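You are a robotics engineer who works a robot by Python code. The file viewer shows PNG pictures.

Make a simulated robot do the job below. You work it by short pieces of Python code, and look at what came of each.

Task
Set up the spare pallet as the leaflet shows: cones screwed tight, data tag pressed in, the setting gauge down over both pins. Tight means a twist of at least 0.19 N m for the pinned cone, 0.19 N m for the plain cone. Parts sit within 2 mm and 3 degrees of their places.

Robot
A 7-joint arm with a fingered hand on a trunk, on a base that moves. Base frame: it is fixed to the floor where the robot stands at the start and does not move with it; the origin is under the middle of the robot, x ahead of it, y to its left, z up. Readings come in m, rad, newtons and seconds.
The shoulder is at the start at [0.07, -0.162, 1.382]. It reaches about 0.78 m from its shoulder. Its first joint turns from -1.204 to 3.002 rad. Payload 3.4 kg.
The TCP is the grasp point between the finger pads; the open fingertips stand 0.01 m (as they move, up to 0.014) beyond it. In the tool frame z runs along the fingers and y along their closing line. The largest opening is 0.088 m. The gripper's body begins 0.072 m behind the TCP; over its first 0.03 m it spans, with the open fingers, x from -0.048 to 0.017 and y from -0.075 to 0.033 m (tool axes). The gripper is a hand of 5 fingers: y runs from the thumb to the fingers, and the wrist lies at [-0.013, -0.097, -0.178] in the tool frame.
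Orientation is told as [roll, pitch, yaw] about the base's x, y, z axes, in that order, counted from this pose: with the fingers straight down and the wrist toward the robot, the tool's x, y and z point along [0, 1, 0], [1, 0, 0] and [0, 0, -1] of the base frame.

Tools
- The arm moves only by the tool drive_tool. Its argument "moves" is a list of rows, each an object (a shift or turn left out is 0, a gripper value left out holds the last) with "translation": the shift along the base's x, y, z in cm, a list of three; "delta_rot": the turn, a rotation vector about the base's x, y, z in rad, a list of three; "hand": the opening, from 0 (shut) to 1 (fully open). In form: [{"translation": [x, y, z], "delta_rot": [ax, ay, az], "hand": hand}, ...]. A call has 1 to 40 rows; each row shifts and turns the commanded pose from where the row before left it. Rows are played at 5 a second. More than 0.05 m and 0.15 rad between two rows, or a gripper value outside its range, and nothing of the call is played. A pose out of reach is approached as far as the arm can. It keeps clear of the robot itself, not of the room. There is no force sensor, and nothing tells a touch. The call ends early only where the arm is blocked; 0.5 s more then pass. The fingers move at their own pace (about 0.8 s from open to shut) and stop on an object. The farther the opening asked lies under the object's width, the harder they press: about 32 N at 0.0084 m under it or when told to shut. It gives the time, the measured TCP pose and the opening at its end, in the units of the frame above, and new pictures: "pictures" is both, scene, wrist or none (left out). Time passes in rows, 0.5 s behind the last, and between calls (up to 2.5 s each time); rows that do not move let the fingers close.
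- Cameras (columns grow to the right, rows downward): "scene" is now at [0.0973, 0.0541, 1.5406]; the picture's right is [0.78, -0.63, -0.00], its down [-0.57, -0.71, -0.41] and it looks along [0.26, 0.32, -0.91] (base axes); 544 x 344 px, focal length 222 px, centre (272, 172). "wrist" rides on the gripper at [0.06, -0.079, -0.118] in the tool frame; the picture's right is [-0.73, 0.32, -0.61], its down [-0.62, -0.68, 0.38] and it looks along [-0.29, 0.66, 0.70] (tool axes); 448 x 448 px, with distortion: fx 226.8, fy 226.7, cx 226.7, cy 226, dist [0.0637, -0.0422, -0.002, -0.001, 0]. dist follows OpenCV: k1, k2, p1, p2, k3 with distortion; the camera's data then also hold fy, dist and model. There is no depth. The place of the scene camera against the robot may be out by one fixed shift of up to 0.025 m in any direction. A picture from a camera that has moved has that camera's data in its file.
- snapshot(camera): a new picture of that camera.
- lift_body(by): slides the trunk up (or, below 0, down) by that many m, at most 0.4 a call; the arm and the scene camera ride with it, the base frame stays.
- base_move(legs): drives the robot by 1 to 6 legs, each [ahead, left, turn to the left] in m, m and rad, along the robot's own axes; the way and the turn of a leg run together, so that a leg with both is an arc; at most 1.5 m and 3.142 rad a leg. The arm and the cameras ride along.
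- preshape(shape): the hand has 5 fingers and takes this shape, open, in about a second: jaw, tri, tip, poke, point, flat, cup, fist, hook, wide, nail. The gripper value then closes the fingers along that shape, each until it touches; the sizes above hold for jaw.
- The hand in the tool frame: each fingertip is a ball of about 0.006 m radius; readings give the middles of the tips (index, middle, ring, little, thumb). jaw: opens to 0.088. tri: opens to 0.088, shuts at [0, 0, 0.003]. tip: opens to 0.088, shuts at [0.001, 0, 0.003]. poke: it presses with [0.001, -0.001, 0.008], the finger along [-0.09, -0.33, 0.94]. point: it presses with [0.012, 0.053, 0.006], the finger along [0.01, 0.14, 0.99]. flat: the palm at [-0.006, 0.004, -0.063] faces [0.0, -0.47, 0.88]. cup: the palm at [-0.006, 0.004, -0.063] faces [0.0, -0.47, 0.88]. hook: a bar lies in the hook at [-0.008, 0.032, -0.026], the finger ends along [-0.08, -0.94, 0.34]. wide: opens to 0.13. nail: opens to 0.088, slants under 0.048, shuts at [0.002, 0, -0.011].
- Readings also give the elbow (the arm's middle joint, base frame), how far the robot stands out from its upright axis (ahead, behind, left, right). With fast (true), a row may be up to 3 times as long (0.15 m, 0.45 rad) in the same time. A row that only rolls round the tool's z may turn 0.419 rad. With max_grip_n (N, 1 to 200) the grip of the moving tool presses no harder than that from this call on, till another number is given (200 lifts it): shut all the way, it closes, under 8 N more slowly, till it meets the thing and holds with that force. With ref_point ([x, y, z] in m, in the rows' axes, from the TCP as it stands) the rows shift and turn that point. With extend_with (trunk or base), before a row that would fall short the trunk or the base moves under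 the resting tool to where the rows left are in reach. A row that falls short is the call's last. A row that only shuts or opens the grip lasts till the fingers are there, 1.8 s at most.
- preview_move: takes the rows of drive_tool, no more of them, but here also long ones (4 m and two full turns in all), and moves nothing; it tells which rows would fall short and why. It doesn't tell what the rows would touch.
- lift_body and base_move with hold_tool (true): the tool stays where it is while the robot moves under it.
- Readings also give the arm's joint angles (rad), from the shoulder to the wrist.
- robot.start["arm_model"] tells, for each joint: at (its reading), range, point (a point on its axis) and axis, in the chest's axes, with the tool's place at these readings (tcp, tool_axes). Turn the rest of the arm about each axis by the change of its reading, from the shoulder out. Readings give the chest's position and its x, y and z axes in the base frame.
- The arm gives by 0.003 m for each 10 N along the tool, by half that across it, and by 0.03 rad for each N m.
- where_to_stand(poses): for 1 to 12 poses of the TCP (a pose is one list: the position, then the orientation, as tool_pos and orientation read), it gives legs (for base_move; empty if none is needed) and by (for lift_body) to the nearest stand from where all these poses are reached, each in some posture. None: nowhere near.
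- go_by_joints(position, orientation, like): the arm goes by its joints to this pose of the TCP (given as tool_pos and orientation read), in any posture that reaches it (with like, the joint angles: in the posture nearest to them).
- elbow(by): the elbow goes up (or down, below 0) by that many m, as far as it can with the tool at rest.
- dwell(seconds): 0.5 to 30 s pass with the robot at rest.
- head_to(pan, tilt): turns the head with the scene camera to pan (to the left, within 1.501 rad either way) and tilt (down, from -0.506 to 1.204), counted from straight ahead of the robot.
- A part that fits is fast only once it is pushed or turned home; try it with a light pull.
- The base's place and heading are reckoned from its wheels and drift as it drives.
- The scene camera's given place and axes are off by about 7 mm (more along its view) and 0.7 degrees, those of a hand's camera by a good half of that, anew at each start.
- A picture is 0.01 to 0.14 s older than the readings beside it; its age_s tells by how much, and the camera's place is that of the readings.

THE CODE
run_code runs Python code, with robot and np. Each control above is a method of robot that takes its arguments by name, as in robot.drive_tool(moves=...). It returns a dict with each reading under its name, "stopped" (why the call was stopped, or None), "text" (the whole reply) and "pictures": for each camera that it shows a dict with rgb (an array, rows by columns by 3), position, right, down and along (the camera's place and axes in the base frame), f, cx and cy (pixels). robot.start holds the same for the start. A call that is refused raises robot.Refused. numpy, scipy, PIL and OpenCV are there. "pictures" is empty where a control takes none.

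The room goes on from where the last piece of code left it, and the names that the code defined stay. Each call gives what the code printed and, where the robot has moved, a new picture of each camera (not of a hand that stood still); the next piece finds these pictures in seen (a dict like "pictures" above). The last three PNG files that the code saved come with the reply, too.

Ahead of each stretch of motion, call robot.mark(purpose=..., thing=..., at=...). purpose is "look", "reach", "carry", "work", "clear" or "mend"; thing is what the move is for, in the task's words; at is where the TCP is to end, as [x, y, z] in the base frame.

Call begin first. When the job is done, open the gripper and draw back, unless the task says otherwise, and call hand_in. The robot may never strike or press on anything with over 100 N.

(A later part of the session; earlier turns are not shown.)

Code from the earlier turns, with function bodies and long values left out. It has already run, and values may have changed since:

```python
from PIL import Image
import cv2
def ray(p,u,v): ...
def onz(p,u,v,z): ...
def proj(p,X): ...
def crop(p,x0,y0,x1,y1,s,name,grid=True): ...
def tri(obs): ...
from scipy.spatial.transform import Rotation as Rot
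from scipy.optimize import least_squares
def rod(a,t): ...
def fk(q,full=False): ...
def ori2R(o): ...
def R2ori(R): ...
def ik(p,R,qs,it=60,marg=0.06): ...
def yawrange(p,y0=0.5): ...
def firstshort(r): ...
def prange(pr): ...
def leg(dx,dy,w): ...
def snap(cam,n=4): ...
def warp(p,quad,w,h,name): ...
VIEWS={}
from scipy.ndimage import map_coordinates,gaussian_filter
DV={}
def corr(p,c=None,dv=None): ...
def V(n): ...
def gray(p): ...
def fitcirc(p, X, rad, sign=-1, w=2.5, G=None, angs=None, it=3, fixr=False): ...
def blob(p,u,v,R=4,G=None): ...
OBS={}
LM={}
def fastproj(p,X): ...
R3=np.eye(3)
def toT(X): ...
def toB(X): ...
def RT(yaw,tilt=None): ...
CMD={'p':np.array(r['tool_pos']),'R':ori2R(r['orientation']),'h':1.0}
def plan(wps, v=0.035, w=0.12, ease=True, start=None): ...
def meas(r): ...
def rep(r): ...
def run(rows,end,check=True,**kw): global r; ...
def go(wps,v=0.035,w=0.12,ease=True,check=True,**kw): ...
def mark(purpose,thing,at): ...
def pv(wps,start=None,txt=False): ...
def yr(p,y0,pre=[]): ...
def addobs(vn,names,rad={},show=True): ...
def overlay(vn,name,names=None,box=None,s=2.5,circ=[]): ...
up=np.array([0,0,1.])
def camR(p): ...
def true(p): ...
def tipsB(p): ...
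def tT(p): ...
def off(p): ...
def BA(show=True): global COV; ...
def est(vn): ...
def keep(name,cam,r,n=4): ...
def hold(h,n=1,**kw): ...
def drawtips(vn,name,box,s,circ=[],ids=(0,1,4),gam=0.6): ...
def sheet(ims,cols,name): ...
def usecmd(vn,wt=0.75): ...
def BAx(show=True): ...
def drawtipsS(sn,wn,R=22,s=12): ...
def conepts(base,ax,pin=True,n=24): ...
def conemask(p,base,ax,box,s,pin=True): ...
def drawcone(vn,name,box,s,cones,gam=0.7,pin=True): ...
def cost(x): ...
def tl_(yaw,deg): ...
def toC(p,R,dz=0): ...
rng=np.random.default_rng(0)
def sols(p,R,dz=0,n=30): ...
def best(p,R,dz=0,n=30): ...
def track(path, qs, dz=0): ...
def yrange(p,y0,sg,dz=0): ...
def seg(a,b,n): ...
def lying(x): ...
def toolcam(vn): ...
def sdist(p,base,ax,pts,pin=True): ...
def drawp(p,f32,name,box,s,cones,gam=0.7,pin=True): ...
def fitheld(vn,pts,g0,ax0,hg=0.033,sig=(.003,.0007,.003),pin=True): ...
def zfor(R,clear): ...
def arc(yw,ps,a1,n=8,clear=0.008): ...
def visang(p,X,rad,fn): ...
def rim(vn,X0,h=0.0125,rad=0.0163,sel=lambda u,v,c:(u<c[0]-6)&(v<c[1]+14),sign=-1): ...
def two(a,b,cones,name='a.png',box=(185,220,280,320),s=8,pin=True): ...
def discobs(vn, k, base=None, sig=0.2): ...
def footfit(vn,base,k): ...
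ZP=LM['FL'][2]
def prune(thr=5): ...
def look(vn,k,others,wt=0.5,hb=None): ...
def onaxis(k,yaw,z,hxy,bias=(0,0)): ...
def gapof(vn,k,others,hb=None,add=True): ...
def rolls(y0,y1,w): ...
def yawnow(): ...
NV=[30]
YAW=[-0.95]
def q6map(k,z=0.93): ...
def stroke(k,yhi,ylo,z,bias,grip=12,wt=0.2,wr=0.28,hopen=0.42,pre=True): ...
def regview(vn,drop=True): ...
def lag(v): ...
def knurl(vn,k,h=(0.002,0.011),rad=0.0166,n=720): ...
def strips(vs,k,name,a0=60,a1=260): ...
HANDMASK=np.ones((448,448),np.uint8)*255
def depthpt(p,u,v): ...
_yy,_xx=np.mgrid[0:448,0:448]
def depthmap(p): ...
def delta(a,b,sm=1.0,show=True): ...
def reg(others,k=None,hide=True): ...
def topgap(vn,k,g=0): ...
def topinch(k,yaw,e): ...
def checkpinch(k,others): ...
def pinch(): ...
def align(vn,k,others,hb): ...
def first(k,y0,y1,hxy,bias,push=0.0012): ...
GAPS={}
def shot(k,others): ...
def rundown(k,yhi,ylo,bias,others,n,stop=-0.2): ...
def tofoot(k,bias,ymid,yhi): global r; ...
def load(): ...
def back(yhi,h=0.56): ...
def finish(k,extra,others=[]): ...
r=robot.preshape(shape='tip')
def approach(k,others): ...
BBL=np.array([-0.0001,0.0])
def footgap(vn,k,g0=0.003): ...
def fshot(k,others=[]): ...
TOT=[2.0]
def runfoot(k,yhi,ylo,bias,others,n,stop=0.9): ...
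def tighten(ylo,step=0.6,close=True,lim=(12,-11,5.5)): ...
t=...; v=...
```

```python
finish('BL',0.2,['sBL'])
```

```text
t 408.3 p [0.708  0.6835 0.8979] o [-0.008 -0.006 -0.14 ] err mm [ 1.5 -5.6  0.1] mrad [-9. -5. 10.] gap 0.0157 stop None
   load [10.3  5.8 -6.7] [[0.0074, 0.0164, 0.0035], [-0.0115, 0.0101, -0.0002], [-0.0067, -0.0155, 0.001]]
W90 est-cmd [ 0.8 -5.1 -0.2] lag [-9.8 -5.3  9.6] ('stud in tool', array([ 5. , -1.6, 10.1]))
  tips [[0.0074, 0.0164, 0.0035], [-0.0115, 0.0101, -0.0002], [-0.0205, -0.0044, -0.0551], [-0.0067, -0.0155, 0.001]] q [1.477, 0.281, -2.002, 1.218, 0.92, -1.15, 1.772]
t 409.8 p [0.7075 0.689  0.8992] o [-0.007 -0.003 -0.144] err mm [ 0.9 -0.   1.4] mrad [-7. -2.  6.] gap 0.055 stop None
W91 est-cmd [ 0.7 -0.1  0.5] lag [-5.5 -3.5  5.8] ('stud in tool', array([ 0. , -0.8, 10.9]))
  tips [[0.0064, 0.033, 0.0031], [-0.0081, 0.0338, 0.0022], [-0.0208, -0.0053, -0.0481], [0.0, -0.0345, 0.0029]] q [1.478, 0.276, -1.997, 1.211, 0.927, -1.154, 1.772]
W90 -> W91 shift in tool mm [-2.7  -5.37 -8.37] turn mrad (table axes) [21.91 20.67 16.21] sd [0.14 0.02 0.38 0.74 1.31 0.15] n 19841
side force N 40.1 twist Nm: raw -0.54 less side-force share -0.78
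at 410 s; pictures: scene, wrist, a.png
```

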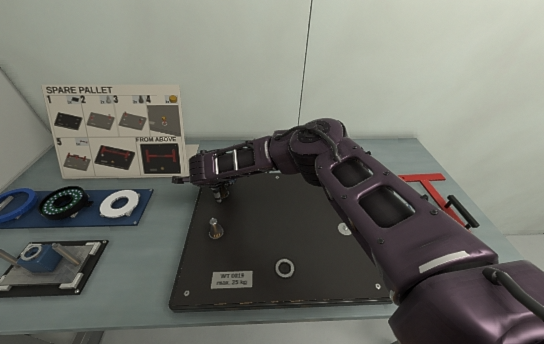

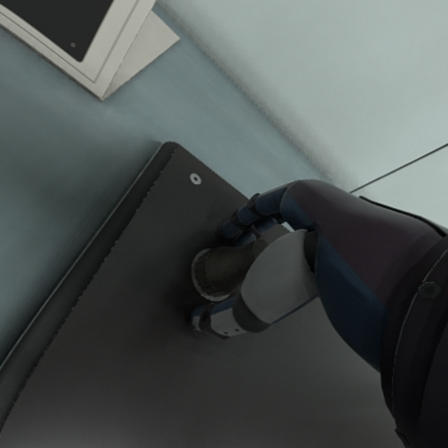

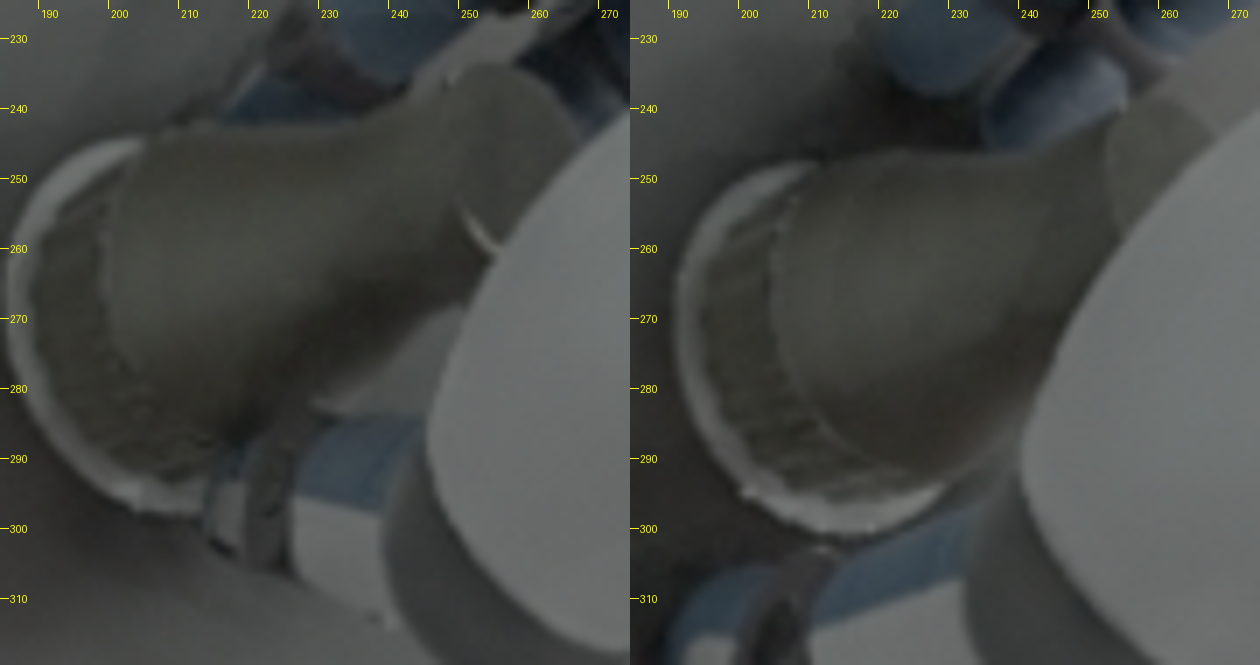

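```python
def delta(a,b,sm=1.0,show=True):
    from scipy.ndimage import spline_filter
    p=V(a);xa,Ra=est(a);xb,Rb=est(b);x0=np.r_[toT(xb-xa),toT(Rot.from_matrix(Rb@Ra.T).as_rotvec())]*1e3
    for s_ in(2.5,sm):
        g0=gaussian_filter(np.log(gray(VIEWS[a])+10),s_);g1=gaussian_filter(np.log(gray(VIEWS[b])+10),s_)
        g0=g0-gaussian_filter(g0,6);g1=g1-gaussian_filter(g1,6)
        gm=np.hypot(*np.gradient(g0));M=cv2.erode(HANDMASK,np.ones((21,21),np.uint8))>0;M[:8]=M[-8:]=False;M[:,:8]=M[:,-8:]=False
        sel=(M&(gm>0.012/s_)).ravel();X=depthmap(p)[sel];u0=np.stack([_xx,_yy],-1).reshape(-1,2)[sel];I0=g0.ravel()[sel];tcp=xa;b0=fastproj(p,X)-u0
        def U_(d,X,b0):
            Rm=Rot.from_rotvec(toB(d[3:6])*1e-3).as_matrix();return fastproj(p,(X-tcp-toB(d[:3])*1e-3)@Rm+tcp)-b0
        U=U_(x0,X,b0);ok=(U>8).all(1)&(U<439).all(1);ok[ok]&=M[U[ok,1].astype(int),U[ok,0].astype(int)];X,u0,I0,b0=X[ok],u0[ok],I0[ok],b0[ok]
        C=spline_filter(g1,3)
        def res(d):
            U=U_(d,X,b0);return map_coordinates(C,[U[:,1],U[:,0]],order=3,prefilter=False,mode='nearest')-I0
        so=least_squares(res,x0,loss='soft_l1',f_scale=0.01);x0=so.x
    blk=(u0[:,0]//32)*100+u0[:,1]//32;ub=np.unique(blk);J=so.jac;f=so.fun/np.sqrt(1+(so.fun/0.01)**2)**.5;H=[(J[blk==k].T@J[blk==k],J[blk==k].T@f[blk==k]) for k in ub]
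    bs=[]
    for i in range(60):
        ii=rng.integers(len(ub),size=len(ub));bs.append(np.linalg.solve(sum(H[j][0] for j in ii),sum(H[j][1] for j in ii)))
    Rr=R3@Ra
    if show:print(a,'->',b,'shift in tool mm',(Rr.T@so.x[:3]).round(2),'turn mrad (table axes)',so.x[3:].round(2),'sd',np.std(bs,0).round(2),'n',len(X),'rms',np.median(np.abs(so.fun)).round(4))
    return so.x
delta('W90','W91');delta('W89','W91');delta('W89','W90')
```

```text
W90 -> W91 shift in tool mm [ 5.32 -1.31 -1.8 ] turn mrad (table axes) [ 5.63  7.4  -5.55] sd [0.03 0.02 0.06 0.3  0.56 0.1 ] n 19744 rms 0.0113
W89 -> W91 shift in tool mm [ 1.87 -0.22 -1.37] turn mrad (table axes) [   6.55    2.97 -213.62] sd [0.03 0.01 0.1  0.45 0.52 0.12] n 14969 rms 0.0329
W89 -> W90 shift in tool mm [-3.23 -0.19 -0.04] turn mrad (table axes) [   2.47    1.06 -210.28] sd [0.04 0.01 0.07 0.31 0.46 0.12] n 14202 rms 0.0295
at 410 s; pictures: none, as the robot has not moved
```

```python
def unwrap(vn,k,a0,a1,rad=0.0166):
    p=V(vn);G=gray(VIEWS[vn]);A=np.linspace(a0,a1,420)
    rows=[]
    for z in np.linspace(0.014,0,70):rows.append(LM[k]+z*up+rad*np.stack([np.cos(A),np.sin(A),0*A],1))
    for rr in np.linspace(rad,0.0200,20):rows.append(LM[k]+rr*np.stack([np.cos(A),np.sin(A),0*A],1))
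    X=np.array(rows);uv=fastproj(p,X.reshape(-1,3));return map_coordinates(G,uv.T[::-1],order=3).reshape(X.shape[:2]),A
c=V('W89')['position']-LM['BL'];a=np.arctan2(c[1],c[0]);print(a)
ims=[];S={}
for vn in('W89','W90','W91'):
    I,A=unwrap(vn,'BL',a-0.7,a+1.4);S[vn]=I;J=I-gaussian_filter(I,(0.01,25));ims.append(np.clip(128+J*25,0,255));ims.append(np.clip(I*3,0,255))
Image.fromarray(np.vstack(ims).astype(np.uint8)).resize((1260,1080),Image.BICUBIC).save('a.png')
```

```text
2.9357131956451497
at 410 s; pictures: a.png
```

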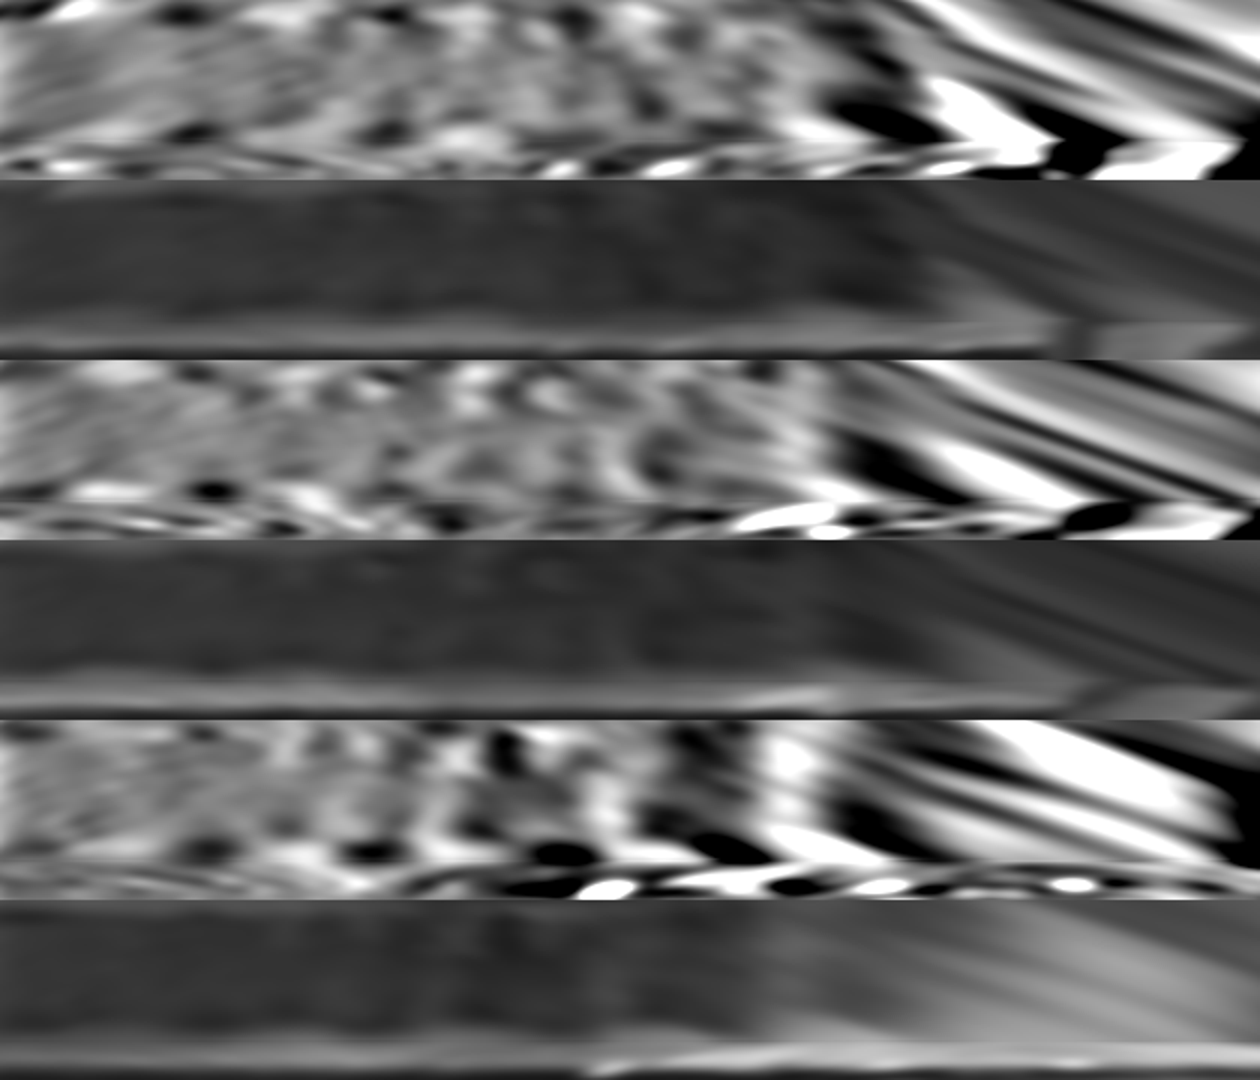

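```python
c0=toT(CMD['p']);k1=toT(LM['k1']);fr=toT(LM['FR'])
for y in(0.3,0.6,0.9,1.2,1.5):
    print(y,pv([(c0+[0,0,0.07],-0.15),([0.66,0.52,0.975],0.1+y*.2),([0.59,0.32,0.97],y*.8),(k1+[0,0,0.035],y),(k1+[0,0,-0.008],y),(k1+[0,0,0.04],y),([0.555,0.29,0.955],(y+2.1)/2),(np.r_[fr[:2],0.945],2.1),(np.r_[fr[:2],0.93],2.1),(np.r_[fr[:2],0.93],0.8),(np.r_[fr[:2],0.93],-0.5)],txt=True))
q6map('k1',0.91);q6map('FR',0.93);q6map('FR',0.898)
print([ (k,toT(v['cmd']).round(3)) for k,v in VIEWS.items() if k in('W68','W69','W70')])
```

```text
0.3 (None, 'every row is in reach\nfingertips at the last pose, as now bent (base frame): [[0.44, 0.527, 0.928], [0.438, 0.512, 0.928], [0.398, 0.504, 0.979], [0.396, 0.495, 0.984], [0.372, 0.529, 0.928]]')
0.6 (None, 'every row is in reach\nfingertips at the last pose, as now bent (base frame): [[0.44, 0.527, 0.928], [0.438, 0.512, 0.928], [0.398, 0.504, 0.979], [0.396, 0.495, 0.984], [0.372, 0.529, 0.928]]')
0.9 (None, 'every row is in reach\nfingertips at the last pose, as now bent (base frame): [[0.44, 0.527, 0.928], [0.438, 0.512, 0.928], [0.398, 0.504, 0.979], [0.396, 0.495, 0.984], [0.372, 0.529, 0.928]]')
1.2 (None, 'every row is in reach\nfingertips at the last pose, as now bent (base frame): [[0.44, 0.527, 0.928], [0.438, 0.512, 0.928], [0.398, 0.504, 0.979], [0.396, 0.495, 0.984], [0.372, 0.529, 0.928]]')
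1.5 (None, 'every row is in reach\nfingertips at the last pose, as now bent (base frame): [[0.44, 0.527, 0.928], [0.438, 0.512, 0.928], [0.398, 0.504, 0.979], [0.396, 0.495, 0.984], [0.372, 0.529, 0.928]]')
k1
   yaw   -1.8  -1.5  -1.2  -0.9  -0.6  -0.3   0.0   0.3   0.6   0.9   1.2   1.5   1.8   2.1   2.4   2.7   3.0
1.10     2.00  1.87  1.70  1.49  1.26  1.04  0.91  0.89  0.99  1.16  1.35  1.55  1.73  1.89  2.01  2.10  2.15
1.14     1.89  1.78  1.62  1.42  1.18  0.94  0.77  0.73  0.82  0.99  1.19  1.39  1.58  1.73  1.85  1.93  1.99
1.18     1.76  1.66  1.52  1.33  1.10  0.85  0.64  0.57  0.66  0.84  1.05  1.25  1.43  1.58  1.70  1.78  1.83
1.22     1.61  1.53  1.41  1.24  1.01  0.75  0.52  0.40  0.50  0.70  0.92  1.13  1.31  1.45  1.55  1.62  1.67
1.26     1.44  1.38  1.28  1.13  0.92  0.67  0.40  0.22  0.34  0.58  0.82  1.03  1.20  1.33  1.42  1.47  1.50
1.30     1.22  1.18  1.11  1.00  0.82  0.59  0.31  0.04  0.26  0.53  0.78  0.99  1.20     -     -     -     -
FR
   yaw   -1.8  -1.5  -1.2  -0.9  -0.6  -0.3   0.0   0.3   0.6   0.9   1.2   1.5   1.8   2.1   2.4   2.7   3.0
1.10     2.19  2.12  2.00  1.83  1.62  1.39  1.16  1.01  0.96  1.03  1.17  1.35  1.54  1.73  1.89  2.03  2.13
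1.14     2.06  2.00  1.90  1.75  1.55  1.31  1.07  0.88  0.81  0.86  1.01  1.19  1.39  1.57  1.73  1.86  1.96
1.18     1.92  1.87  1.78  1.65  1.46  1.23  0.98  0.76  0.65  0.70  0.85  1.04  1.24  1.43  1.58  1.71  1.81
1.22     1.76  1.72  1.65  1.54  1.37  1.14  0.89  0.64  0.50  0.53  0.70  0.91  1.11  1.29  1.45  1.57  1.66
1.26     1.59  1.56  1.50  1.41  1.26  1.05  0.80  0.53  0.33  0.36  0.56  0.79  1.00  1.18  1.32  1.44  1.51
1.30     1.39  1.36  1.32  1.25  1.13  0.95  0.71  0.43  0.16  0.21  0.46  0.70  0.91  1.09  1.22  1.31  1.36
FR
   yaw   -1.8  -1.5  -1.2  -0.9  -0.6  -0.3   0.0   0.3   0.6   0.9   1.2   1.5   1.8   2.1   2.4   2.7   3.0
1.10     2.08  2.00  1.89  1.73  1.53  1.29  1.06  0.89  0.84  0.91  1.06  1.25  1.45  1.63  1.79  1.92  2.02
1.14     1.94  1.88  1.79  1.65  1.46  1.22  0.97  0.77  0.68  0.74  0.90  1.09  1.29  1.47  1.63  1.76  1.85
1.18     1.79  1.75  1.67  1.55  1.38  1.15  0.89  0.66  0.53  0.57  0.74  0.94  1.15  1.33  1.48  1.61  1.70
1.22     1.63  1.59  1.53  1.44  1.28  1.07  0.81  0.55  0.37  0.40  0.59  0.81  1.02  1.20  1.35  1.46  1.54
1.26     1.43  1.41  1.37  1.29  1.17  0.99  0.74  0.46  0.21  0.22  0.46  0.70  0.91  1.09  1.23  1.32  1.39
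1.30     1.19  1.17  1.15  1.11  1.03  0.89  0.69  0.43  0.17  0.18  0.43  0.67  0.88  1.06     -     -     -
[('W68', array([0.703, 0.343, 0.969])), ('W69', array([0.58 , 0.186, 0.955])), ('W70', array([0.583, 0.187, 0.908]))]
at 410 s; pictures: scene, wrist
```

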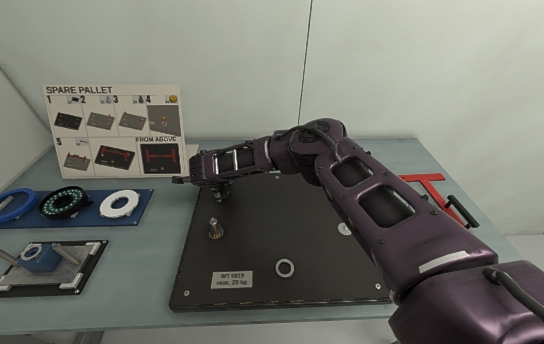

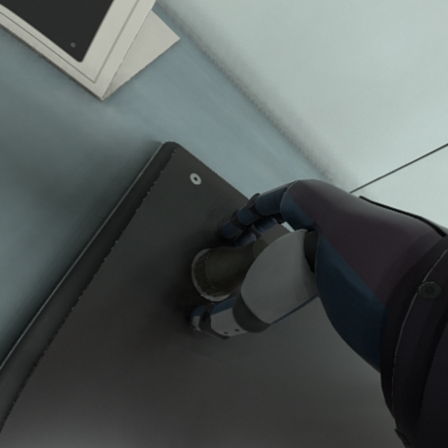

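```python
mark('clear','plain black cone',c0+[0,0,0.07])
YK=0.6
mark('reach','plain black cone',k1+[0,0,-0.008])
res=go([(c0+[0,0,0.05],-0.15,0.66),(c0+[-0.005,-0.02,0.075],-0.12,0.7),([0.66,0.52,0.978],0.15,0.8),([0.585,0.32,0.972],0.45,0.95),(k1+[0,0,0.038],YK,1.0)],v=0.032,w=0.12)
YAW[0]=YK
r=robot.preshape(shape='tip');CMD['h']=1.0
vn='W%d'%NV[0];keep(vn,'wrist',r);usecmd(vn,0.5);DV[vn]=np.zeros(6)
overlay(vn,'a.png',s=2);print(r['joint angles'],r['elbow'])
```

```text
t 414.8 p [0.5395 0.2151 0.956 ] o [ 0.004 -0.002  0.607] err mm [ 1.1 -1.   1.5] mrad [4. 1. 7.] gap 0.0822 stop None
[1.751, 2.04, -2.018, 1.918, 1.676, -0.73, -0.468] [0.1647, 0.1751, 1.2003]
at 416 s; pictures: scene, wrist, a.png
```

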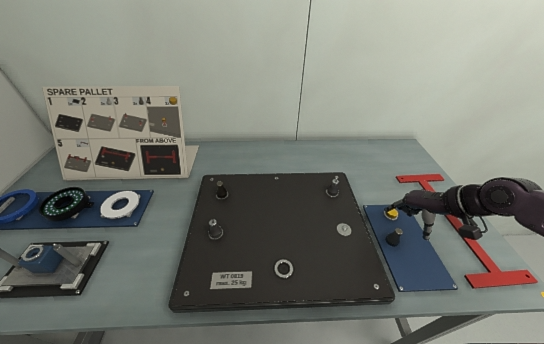

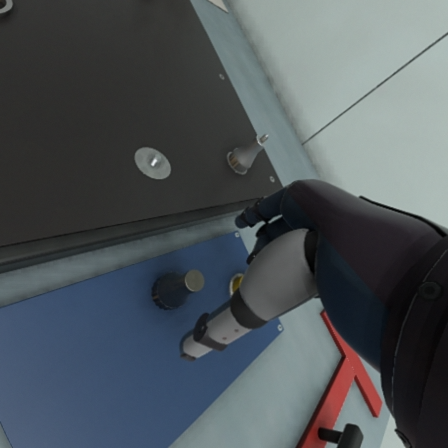

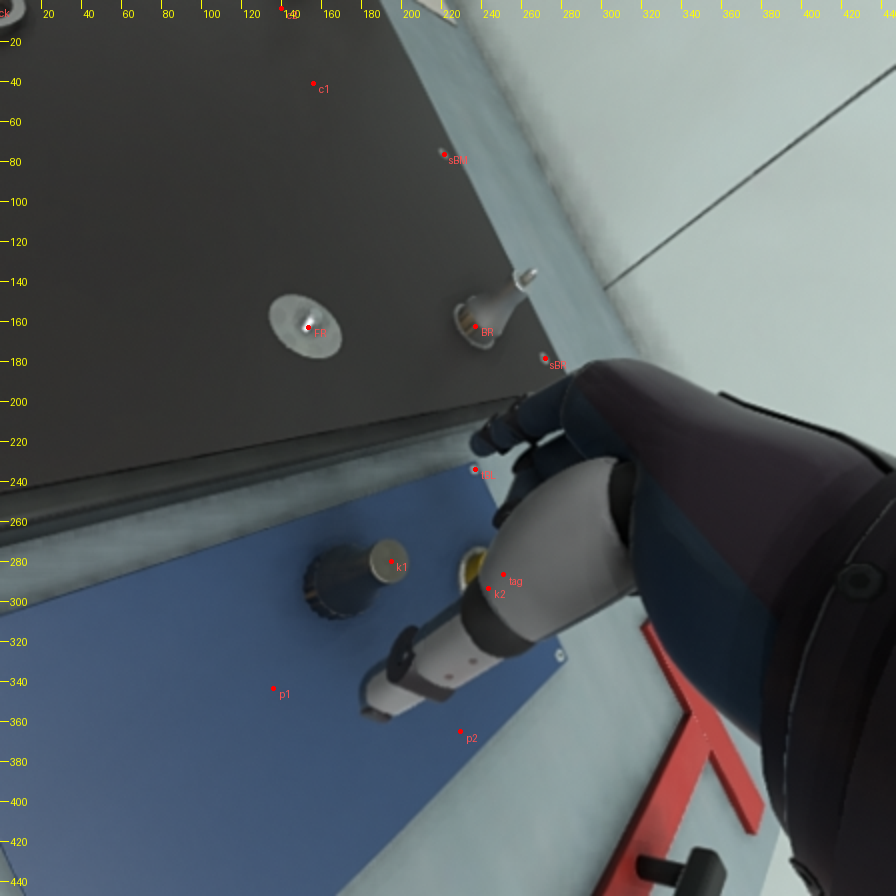

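```python
OT=['FR','sBM','sBR','tBL']
va,e=approach('k1',OT)
topinch('k1',YK,e*0.7)
v,g=checkpinch('k1',OT)
print(g*1e3)
```

```text
W92 FR [153.8 163.2] -> [153.17 162.69] r 0.0192 0.12 72
W92 sBM [221.5  76.6] -> [221.92  75.88]
W92 sBR [272.1 178.9] -> [271.77 178.71]
W92 tBL [237.5 234.2] -> [242.98 233.13]
W92 k1 [195.2 280.2] -> [194.39 279.87] r 0.0088 0.14 72
cost 231.2 dof 388 wrist [ 0.3 -0.8 -5.2 -3.7 -3.7  4.8] +- [0.2 0.2 0.4 0.9 0.9 0.9]
est-cmd [ 0.90855476 -0.72879992 -0.05938304] [0.53826499 0.21616788 0.91660481] [1.  0.9 6.7]
t 421.1 p [0.5397 0.2165 0.9092] o [ 0.004 -0.002  0.607] err mm [ 0.9 -0.4  1.1] mrad [4. 1. 7.] gap 0.0335 stop None
  large residuals {'FR': np.float64(3.9), 'sBM': np.float64(9.6), 'sBR': np.float64(3.0), 'tBL': np.float64(18.5)}
W93 est-cmd [ 0.9  0.4 -0. ] top in tool: map [-0.1 -1.8 -8.5] direct [ 0.5 -1.5 -8.5] 0.38669973734773117 32 [[0.0003, 0.0216, 0.003], [0.0004, -0.0238, 0.0033]]
[ 0.21072552 -1.61475674 -8.48267637]
at 421 s; pictures: scene, wrist, a.png
```

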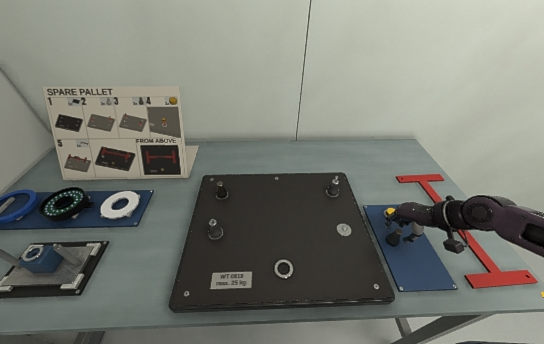

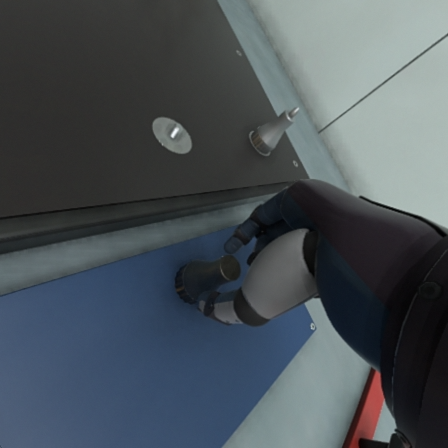

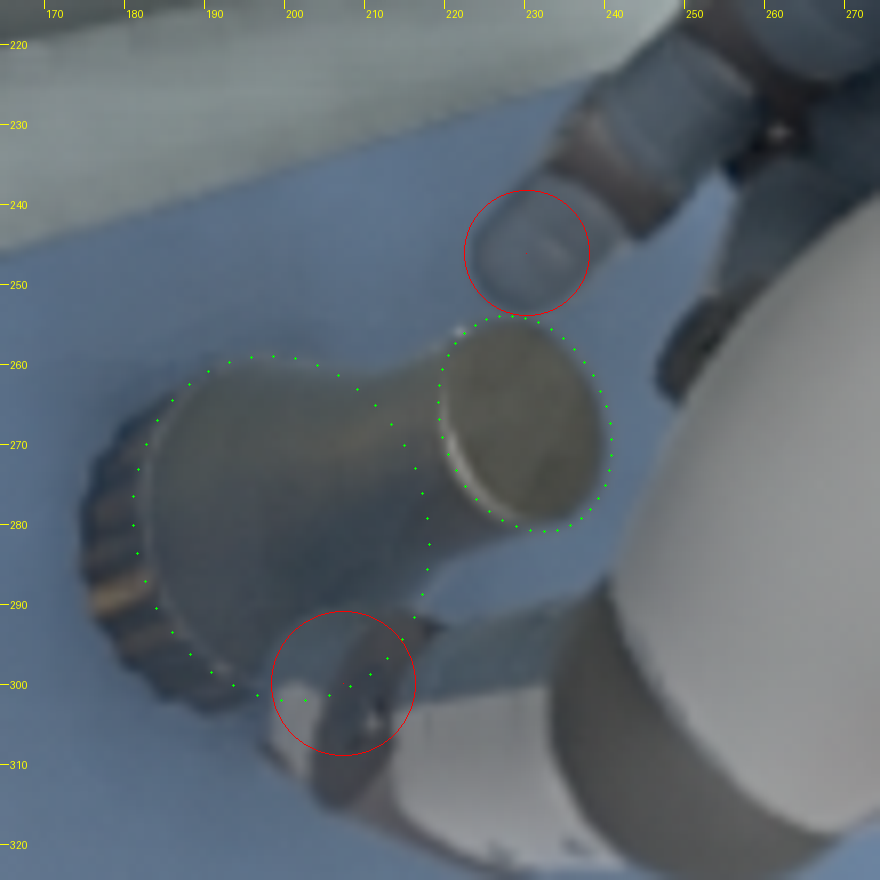

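```python
OBS.pop(('W92','tBL'),None);BA(False)
vn,top,ok=pinch();print(ok,r['finger_gap'])
tp=np.array(r['fingertips']);dist=np.linalg.norm(tp[0]-tp[4]);print(dist)
if 0.022<dist<0.029 and abs(top[0]-0.0003)<0.002 and abs(tp[0][0])<0.0025:
    HBz=g[2]+0.05; HB=np.r_[top[:2],HBz];Y0=2.1
    c0=toT(CMD['p']);hv=toT(LM['FR']+0.016*up-RT(Y0)@HB);print(hv)
    mark('carry','plain black cone',hv-[0,0,0.013])
    res=go([(c0+[0,0,0.035],YK+0.05,None),(c0+[.006,.02,.048],YK+0.3,None),(hv+[-0.003,-0.02,0.008],Y0-0.3,None),(hv,Y0,None)],v=0.02,w=0.12)
    if res:
        YAW[0]=Y0
        vh='W%d'%NV[0];NV[0]+=1;keep(vh,'wrist',r);usecmd(vh,0.5);DV[vh]=np.zeros(6);VIEWS[vh]['sig']=1
        print(r['fingertips'][0],r['fingertips'][4],r['joint angles'],r['elbow'])
        overlay(vh,'a.png',s=2)
```

```text
cost 160.1 dof 386 wrist [ 0.3 -0.8 -5.1 -3.8 -3.6  4.8] +- [0.2 0.2 0.4 0.9 0.9 0.9]
t 422.6 p [0.5416 0.2146 0.9085] o [ 0.004 -0.002  0.607] err mm [ 2.9 -2.2  0.4] mrad [4. 1. 7.] gap 0.0166 stop None
t 423.3 p [0.5418 0.2148 0.9089] o [ 0.002 -0.002  0.607] err mm [ 3.1 -2.1  0.8] mrad [ 3. -1.  7.] gap 0.0127 stop None
[[0.0018, 0.0097, 0.0037], [-0.0004, -0.0165, 0.002]]
top in tool [ 0.3 -3.7 -8.5]
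True 0.0127
0.026347106102948006
[0.56577242 0.34746104 0.94479348]
t 427.5 p [0.568  0.3461 0.9454] o [ 0.    -0.004  2.103] err mm [ 2.2 -1.4  0.6] mrad [3. 2. 3.] gap 0.0125 stop None
[0.0018, 0.0097, 0.0037] [0.002, -0.0161, 0.0026] [1.812, 1.363, -2.234, 1.573, 2.321, -1.218, -1.82] [0.3209, 0.3022, 1.2316]
at 428 s; pictures: scene, wrist, a.png
```

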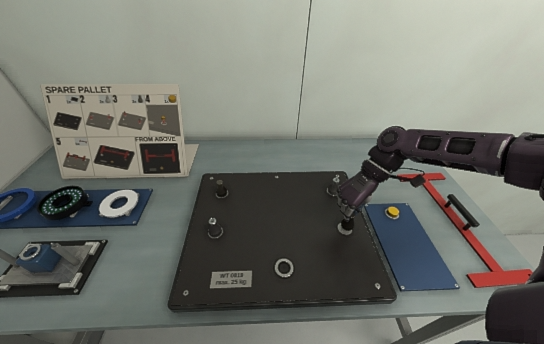

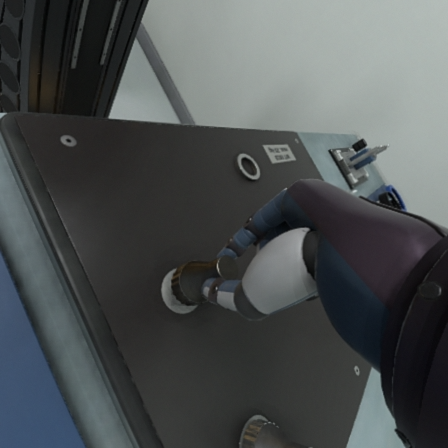

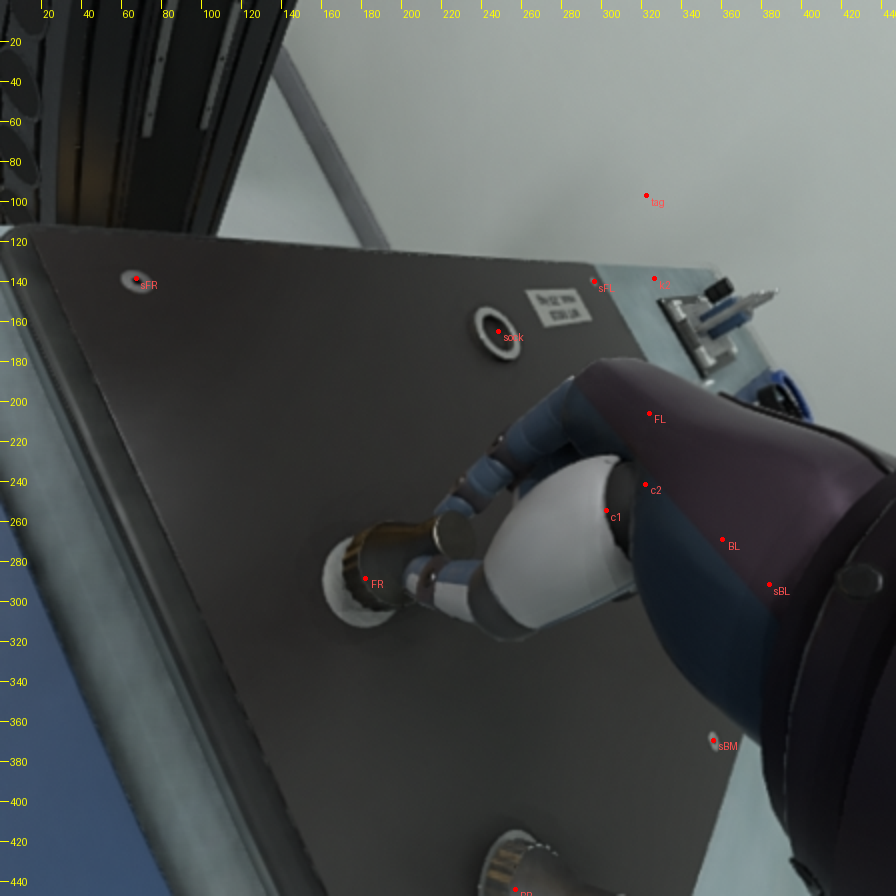

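```python
HB2,d=align(vh,'FR',['sFR','sBM'],HB)
x,R=est(vh)
drawtips(vh,'a.png',(150,240,250,330),9,circ=[(LM['FR'],.0192),(x+R@HB2,.0168),(x+R@(HB2-[0,0,.05]),.009),(x+R@(HB2-[0,0,.0125]),.0168)],ids=(0,4),gam=.5)
```

```text
cost 161.8 dof 392 wrist [ 0.3 -0.9 -5.1 -3.9 -3.8  4.8] +- [0.2 0.2 0.4 0.9 0.9 0.9]
est-cmd [-0.6 -1.   0.6] foot in tool [ 1.9 -3.5 41.5] 0.24 35 top in tool [-0.6 -4.9 -8.5] foot-stud [-2.  -1.5 16.5]
at 428 s; pictures: a.png
```

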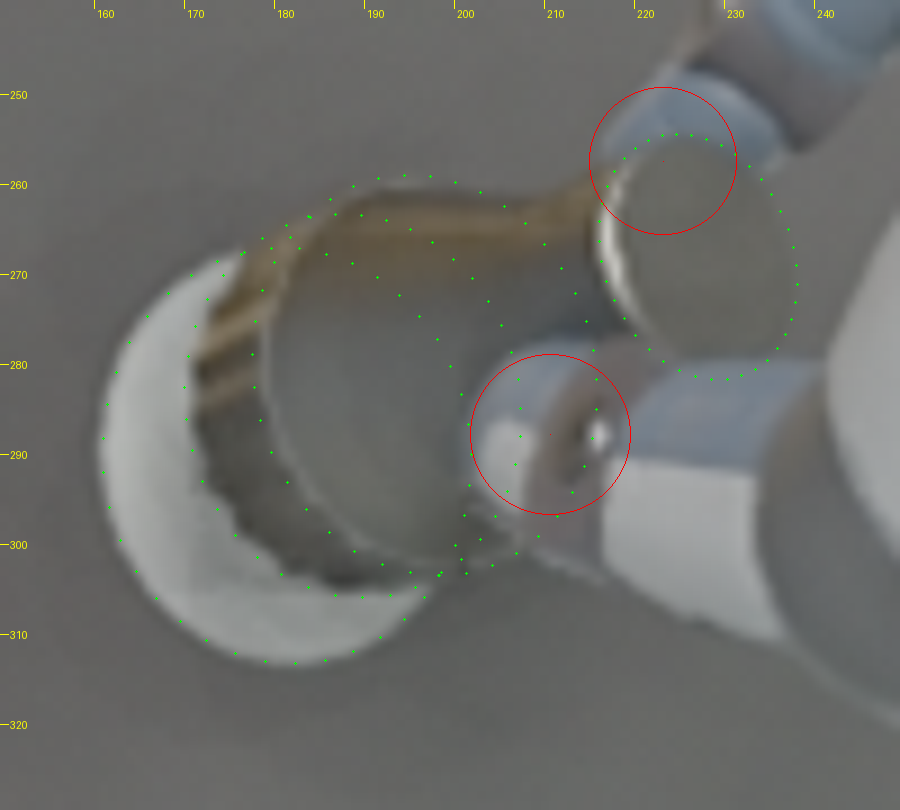

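```python
HB=HB2;c0=toT(CMD['p']);tg=c0-[d[0],d[1],0]
go([(tg-[0,0,d[2]-0.0135],Y0,None),(tg-[0,0,d[2]-0.0035],Y0,None)],v=0.003)
GAPS.pop('FR',None)
v=fshot('FR',['sFR','sBM'])
x,R=est(v);print(toT(x-CMD['p'])*1e3,r['fingertips'][0],r['fingertips'][4])
drawtips(v,'a.png',(150,240,250,330),9,circ=[(LM['FR'],.0192),(LM['FR']+0.0045*up,.0168),(LM['FR']+0.0545*up,.009)],ids=(0,4),gam=.5)
```

```text
t 429.0 p [0.5688 0.347  0.9345] o [ 2.000e-03 -5.000e-03  2.103e+00] err mm [ 1.  -1.9  2.7] mrad [3. 4. 3.] gap 0.0128 stop None
   W96 foot gap 5.65 stud in tool [ 1.8 -3.  46.6] lag [4.3 2.1 2.8] elbow 1.2239
[-0.26761216 -1.61305815  2.14561417] [0.0018, 0.0097, 0.0037] [0.0017, -0.0145, 0.0023]
at 429 s; pictures: scene, wrist, a.png
```

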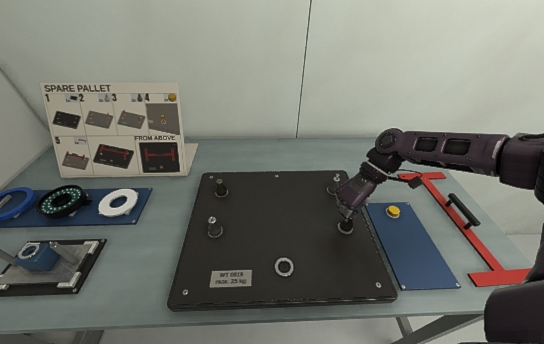

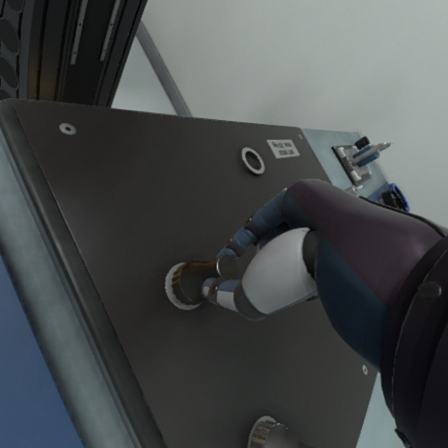

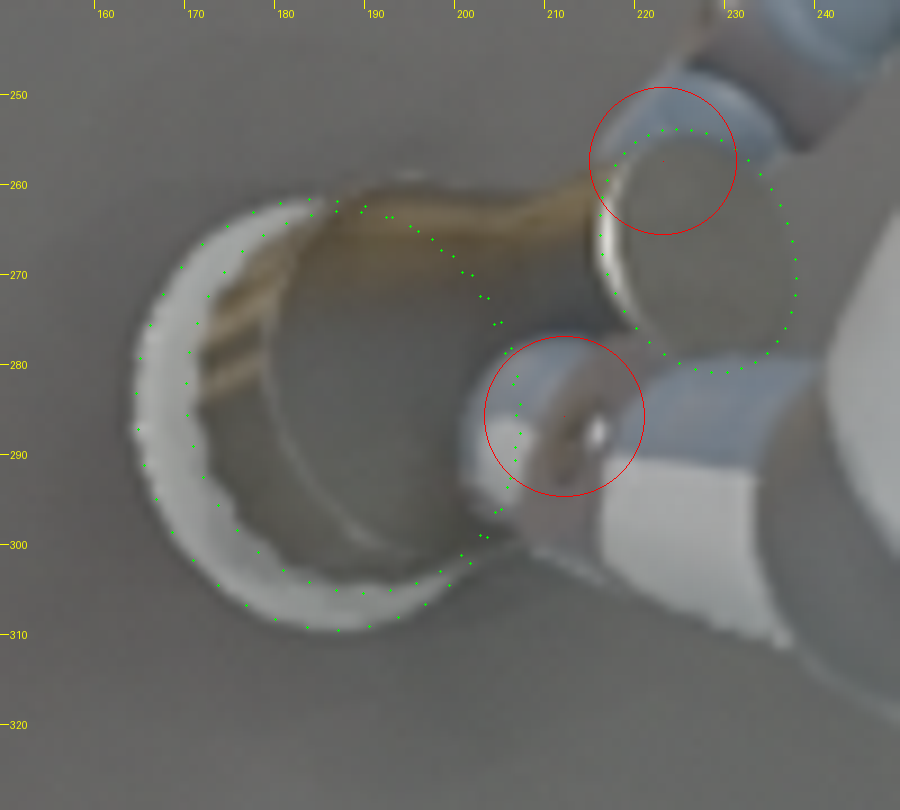

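```python
print(footgap('W73','BL'),footgap('W74','BL'))
BFR=np.array([-0.0002,-0.0008])
mark('work','plain black cone',np.r_[toT(LM['FR'])[:2],0.93])
res=first('FR',2.1,-0.4,np.array([0.0018,-0.0032]),BFR,push=0.0002)
if res:
    v=fshot('FR',['sBR']);print(r['joint angles'],toT(est(v)[0]-CMD['p'])*1e3,r['fingertips'][0],r['fingertips'][4])
    drawtips(v,'a.png',(150,240,250,330),9,circ=[(LM['FR'],.0192),(LM['FR']+0.004*up,.0168),(LM['FR']+0.054*up,.009)],ids=(0,4),gam=.5)
```

```text
5.65 5.1
d0 [0.27529573 0.39794974 0.        ]
t 433.3 p [0.5699 0.3397 0.9337] o [-0.003 -0.001 -0.393] err mm [ 0.1 -2.3  2.6] mrad [-3.  0.  7.] gap 0.0129 stop None
  large residuals {'FR': np.float64(1.0), 'sBR': np.float64(4.9)}
   W97 foot gap 4.7 stud in tool [ 2.2 -3.2 45.8] lag [-1.2  3.8 18.8] elbow 1.2143
[1.681, 1.496, -2.169, 2.314, 0.565, -1.333, 1.85] [-0.10589527 -1.12500077  1.99870527] [0.0018, 0.0097, 0.0037] [0.0017, -0.0161, 0.0016]
at 433 s; pictures: scene, wrist, a.png
```

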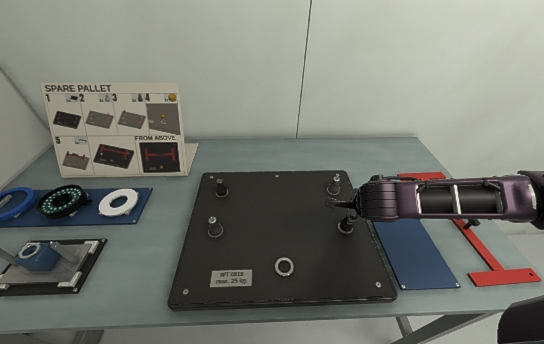

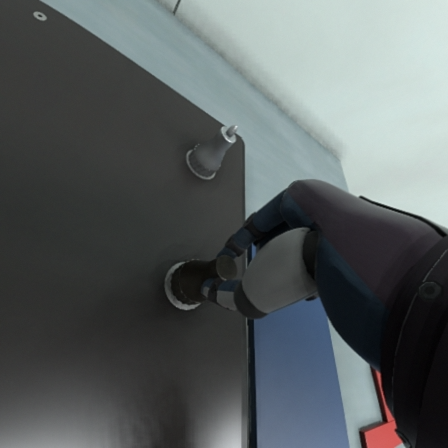

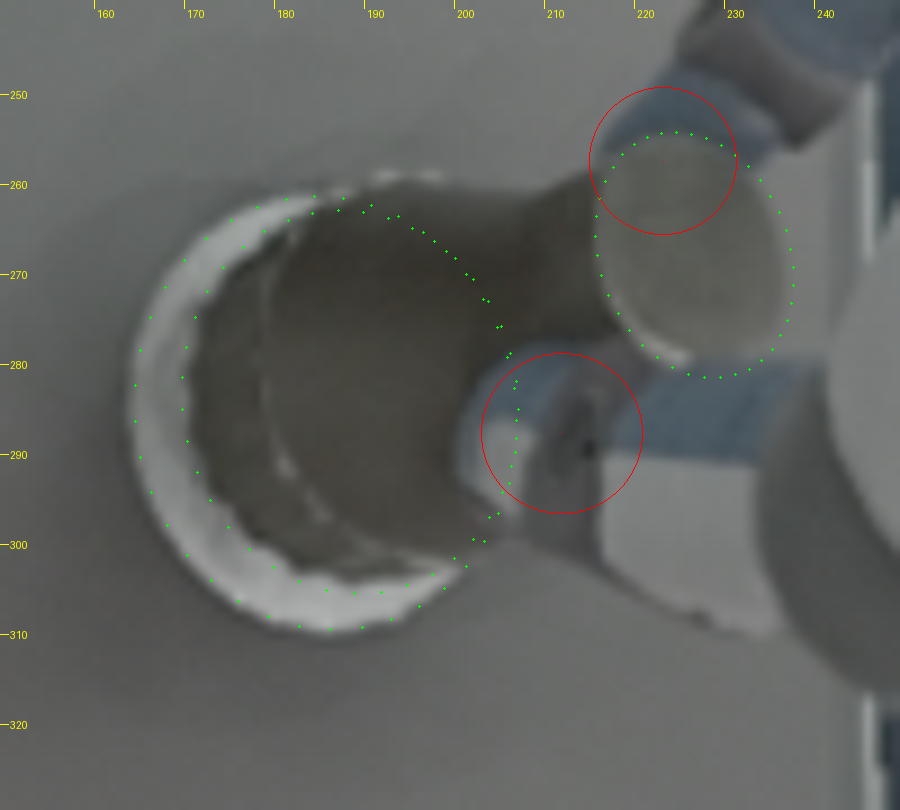

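```python
BFR=np.array([-0.0002,-0.0007]);TOT=[2.5]
hold(0.45)
tofoot('FR',BFR,0.1,2.1)
v=fshot('FR',['sFR']);print(toT(est(v)[0]-CMD['p'])*1e3,r['joint angles'])
def runfoot(k,yhi,ylo,bias,others,n,stop=0.9,grip=200):
    for i in range(n):
        if not stroke(k,yhi,ylo,ZP+0.0108,bias,grip=grip,wt=0.22,hopen=0.56):return None
        TOT[0]+=yhi-ylo;v=fshot(k,others);L=load();print('      load',np.round(L,1),'total',round(TOT[0],1),[r['fingertips'][i] for i in(0,1,4)])
        if L[0]>13 or L[2]<-9 or L[1]>5.5 or footgap(v,k)<stop:break
    return v
mark('work','plain black cone',toT(CMD['p']))
v=runfoot('FR',2.1,-0.4,BFR,['sBM'],2,grip=15)
print(r['joint angles'])
drawtips(v,'a.png',(165,215,275,325),8,circ=[(LM['FR'],.0192)],ids=(0,1,4),gam=.5)
```

```text
t 434.8 p [0.5708 0.3391 0.9324] o [-0.005  0.001 -0.393] err mm [ 1.  -2.9  1.3] mrad [-4.  3.  7.] gap 0.0397 stop None
t 436.4 p [0.5685 0.3425 0.9656] o [-0.006 -0.001  0.107] err mm [ 1.  -2.3  3.6] mrad [-6. -2.  7.] gap 0.0617 stop None
t 440.9 p [0.5689 0.3424 0.898 ] o [-0.003 -0.008  2.105] err mm [ 1.4 -2.4  0.2] mrad [8. 1. 5.] gap 0.0497 stop None
   W98 foot gap 4.75 stud in tool [ 0.2  0.7 10.8] lag [8.7 0.9 4.5] elbow 1.2039
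[ 0.34384588 -1.26728085  0.27035981] [1.457, 1.325, -1.972, 1.477, 2.311, -1.171, -1.908]
t 445.1 p [0.5677 0.3442 0.8992] o [ 0.002 -0.002 -0.398] err mm [ 0.1 -0.6  1.4] mrad [ 1. -3.  2.] gap 0.0225 stop None
sBM out
   W99 foot gap 4.3 stud in tool [-0.3 -0.4 10.6] lag [ 0.6 -0.2  4. ] elbow 1.2049
      load [2.3 0.6 1. ] total 5.0 [[0.0077, 0.0178, 0.0034], [-0.0068, 0.0167, 0.0038], [0.001, -0.0194, 0.0025]]
t 452.9 p [0.5686 0.3447 0.8984] o [ 0.005 -0.005 -0.394] err mm [ 1.1 -0.1  0.6] mrad [ 3. -7.  6.] gap 0.0224 stop None
sBM out
   W100 foot gap 3.8 stud in tool [-1.2 -0.9 11.1] lag [ 0.3 -6.   4.8] elbow 1.2044
      load [6.3 1.1 1.3] total 7.5 [[0.0079, 0.0159, 0.0035], [-0.008, 0.0163, 0.0032], [0.0013, -0.0203, 0.002]]
[1.278, 1.428, -1.922, 2.239, 0.426, -1.285, 1.958]
at 453 s; pictures: scene, wrist, a.png
```

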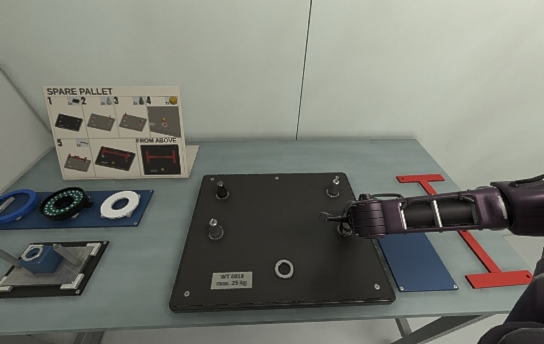

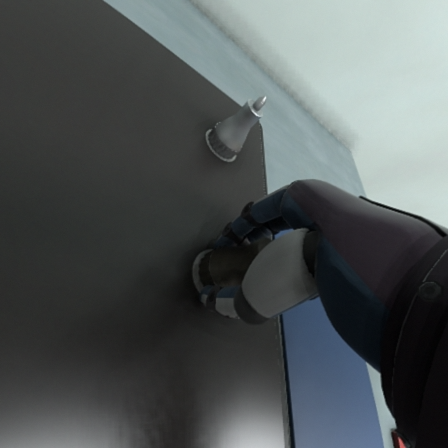

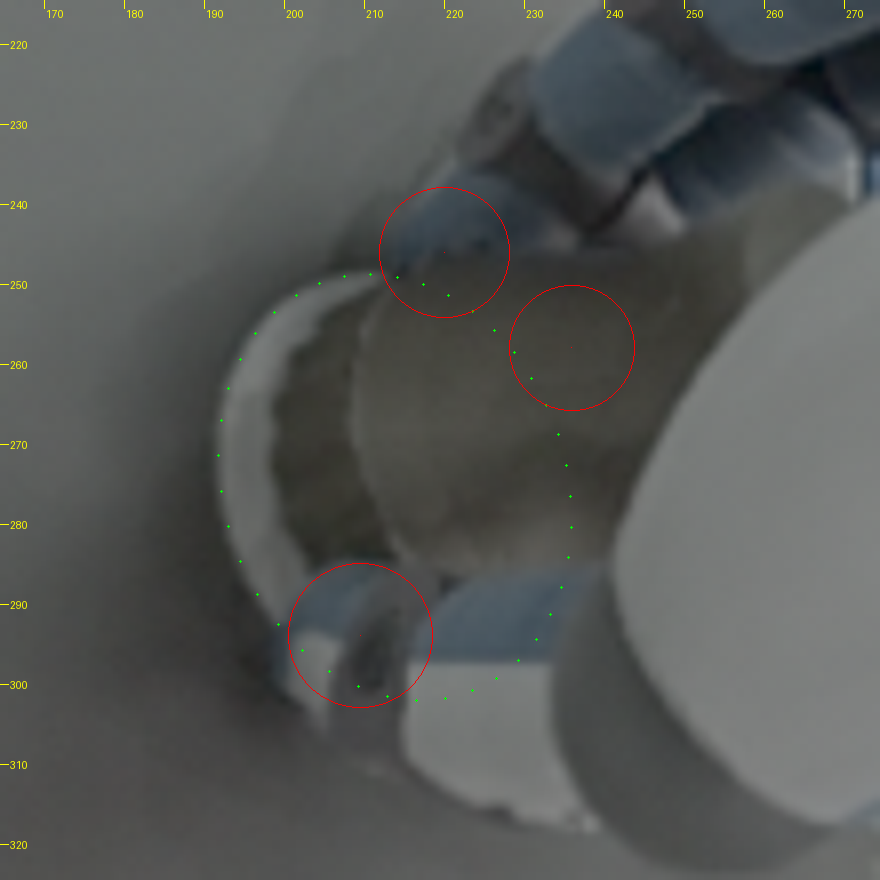

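```python
v=runfoot('FR',2.1,-0.4,BFR,[],7,stop=0.55,grip=15)
print(r['joint angles'])
drawtips(v,'a.png',(165,215,275,325),8,circ=[(LM['FR'],.0192)],ids=(0,1,4),gam=.5)
```

```text
t 460.6 p [0.5671 0.343  0.8993] o [ 0.001 -0.006 -0.391] err mm [-0.5 -1.8  1.5] mrad [-1. -6.  9.] gap 0.0224 stop None
   W101 foot gap 3.3 stud in tool [ 0.1  0.3 11.6] lag [-0.1 -5.9  8.5] elbow 1.2026
      load [ 9.3  1.9 -0.2] total 10.0 [[0.0078, 0.0169, 0.0037], [-0.008, 0.0163, 0.0032], [-0.0002, -0.0194, 0.0027]]
t 468.4 p [0.5674 0.3424 0.8994] o [ 0.001 -0.006 -0.393] err mm [-0.1 -2.4  1.6] mrad [-1. -6.  7.] gap 0.0224 stop None
   W102 foot gap 2.7 stud in tool [ 0.5 -0.2 11.8] lag [ 0.3 -6.9  7.9] elbow 1.2014
      load [ 7.3  2.4 -0.2] total 12.5 [[0.0066, 0.0173, 0.0031], [-0.0062, 0.0168, 0.0031], [-0.0002, -0.0198, 0.0028]]
t 476.2 p [0.5672 0.3436 0.8992] o [ 0.002 -0.005 -0.394] err mm [-0.3 -1.2  1.4] mrad [-0. -5.  6.] gap 0.0223 stop None
   W103 foot gap 2.2 stud in tool [-0.  -0.3 11.7] lag [-1.2 -6.3  4.6] elbow 1.2006
      load [ 6.3  1.3 -1.3] total 15.0 [[0.0079, 0.0167, 0.0027], [-0.008, 0.0163, 0.0027], [-0.0013, -0.019, 0.0016]]
t 484.1 p [0.5678 0.3417 0.8998] o [-0.001 -0.004 -0.392] err mm [ 0.2 -3.1  2. ] mrad [-2. -3.  8.] gap 0.0223 stop None
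   W104 foot gap 1.95 stud in tool [ 0.7 -0.1 11.9] lag [-3.4 -3.9  5.6] elbow 1.1992
      load [ 8.3  3.1 -0.3] total 17.5 [[0.0086, 0.0173, 0.0041], [-0.007, 0.0173, 0.0026], [-0.0003, -0.0192, 0.0027]]
t 492.3 p [0.5673 0.3414 0.8991] o [-0.003 -0.003 -0.399] err mm [-0.2 -3.4  1.3] mrad [-4. -2.  1.] gap 0.022 stop None
   W105 foot gap 1.1 stud in tool [ 1.1 -0.3 11.1] lag [-2.  -1.   1.2] elbow 1.2001
      load [1.3 3.4 1. ] total 20.0 [[0.0068, 0.0183, 0.0024], [-0.008, 0.0152, 0.0036], [0.001, -0.0183, 0.002]]
t 500.3 p [0.5683 0.3443 0.8982] o [-0.003 -0.004 -0.399] err mm [ 0.7 -0.5  0.4] mrad [-4. -3.  1.] gap 0.0246 stop None
   W106 foot gap 0.7 stud in tool [-0.3 -0.4 10.7] lag [-6.2 -2.   0.9] elbow 1.2006
      load [1.3 0.8 1. ] total 22.5 [[0.0068, 0.0183, 0.0024], [-0.0088, 0.018, 0.0026], [0.001, -0.0183, 0.002]]
t 508.2 p [0.5699 0.3427 0.8991] o [ 0.001 -0.001 -0.401] err mm [ 2.3 -2.1  1.3] mrad [ 1. -1. -1.] gap 0.0208 stop None
   W107 foot gap 0.3 stud in tool [-1.2 -1.  10.6] lag [-1.4 -1.1 -0.1] elbow 1.1985
      load [-0.7  3.2 -0.5] total 25.0 [[0.0077, 0.0159, 0.0037], [-0.0065, 0.0168, 0.0026], [-0.0005, -0.02, 0.0032]]
[1.07, 1.422, -1.709, 2.229, 0.419, -1.297, 1.939]
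at 508 s; pictures: scene, wrist, a.png
```

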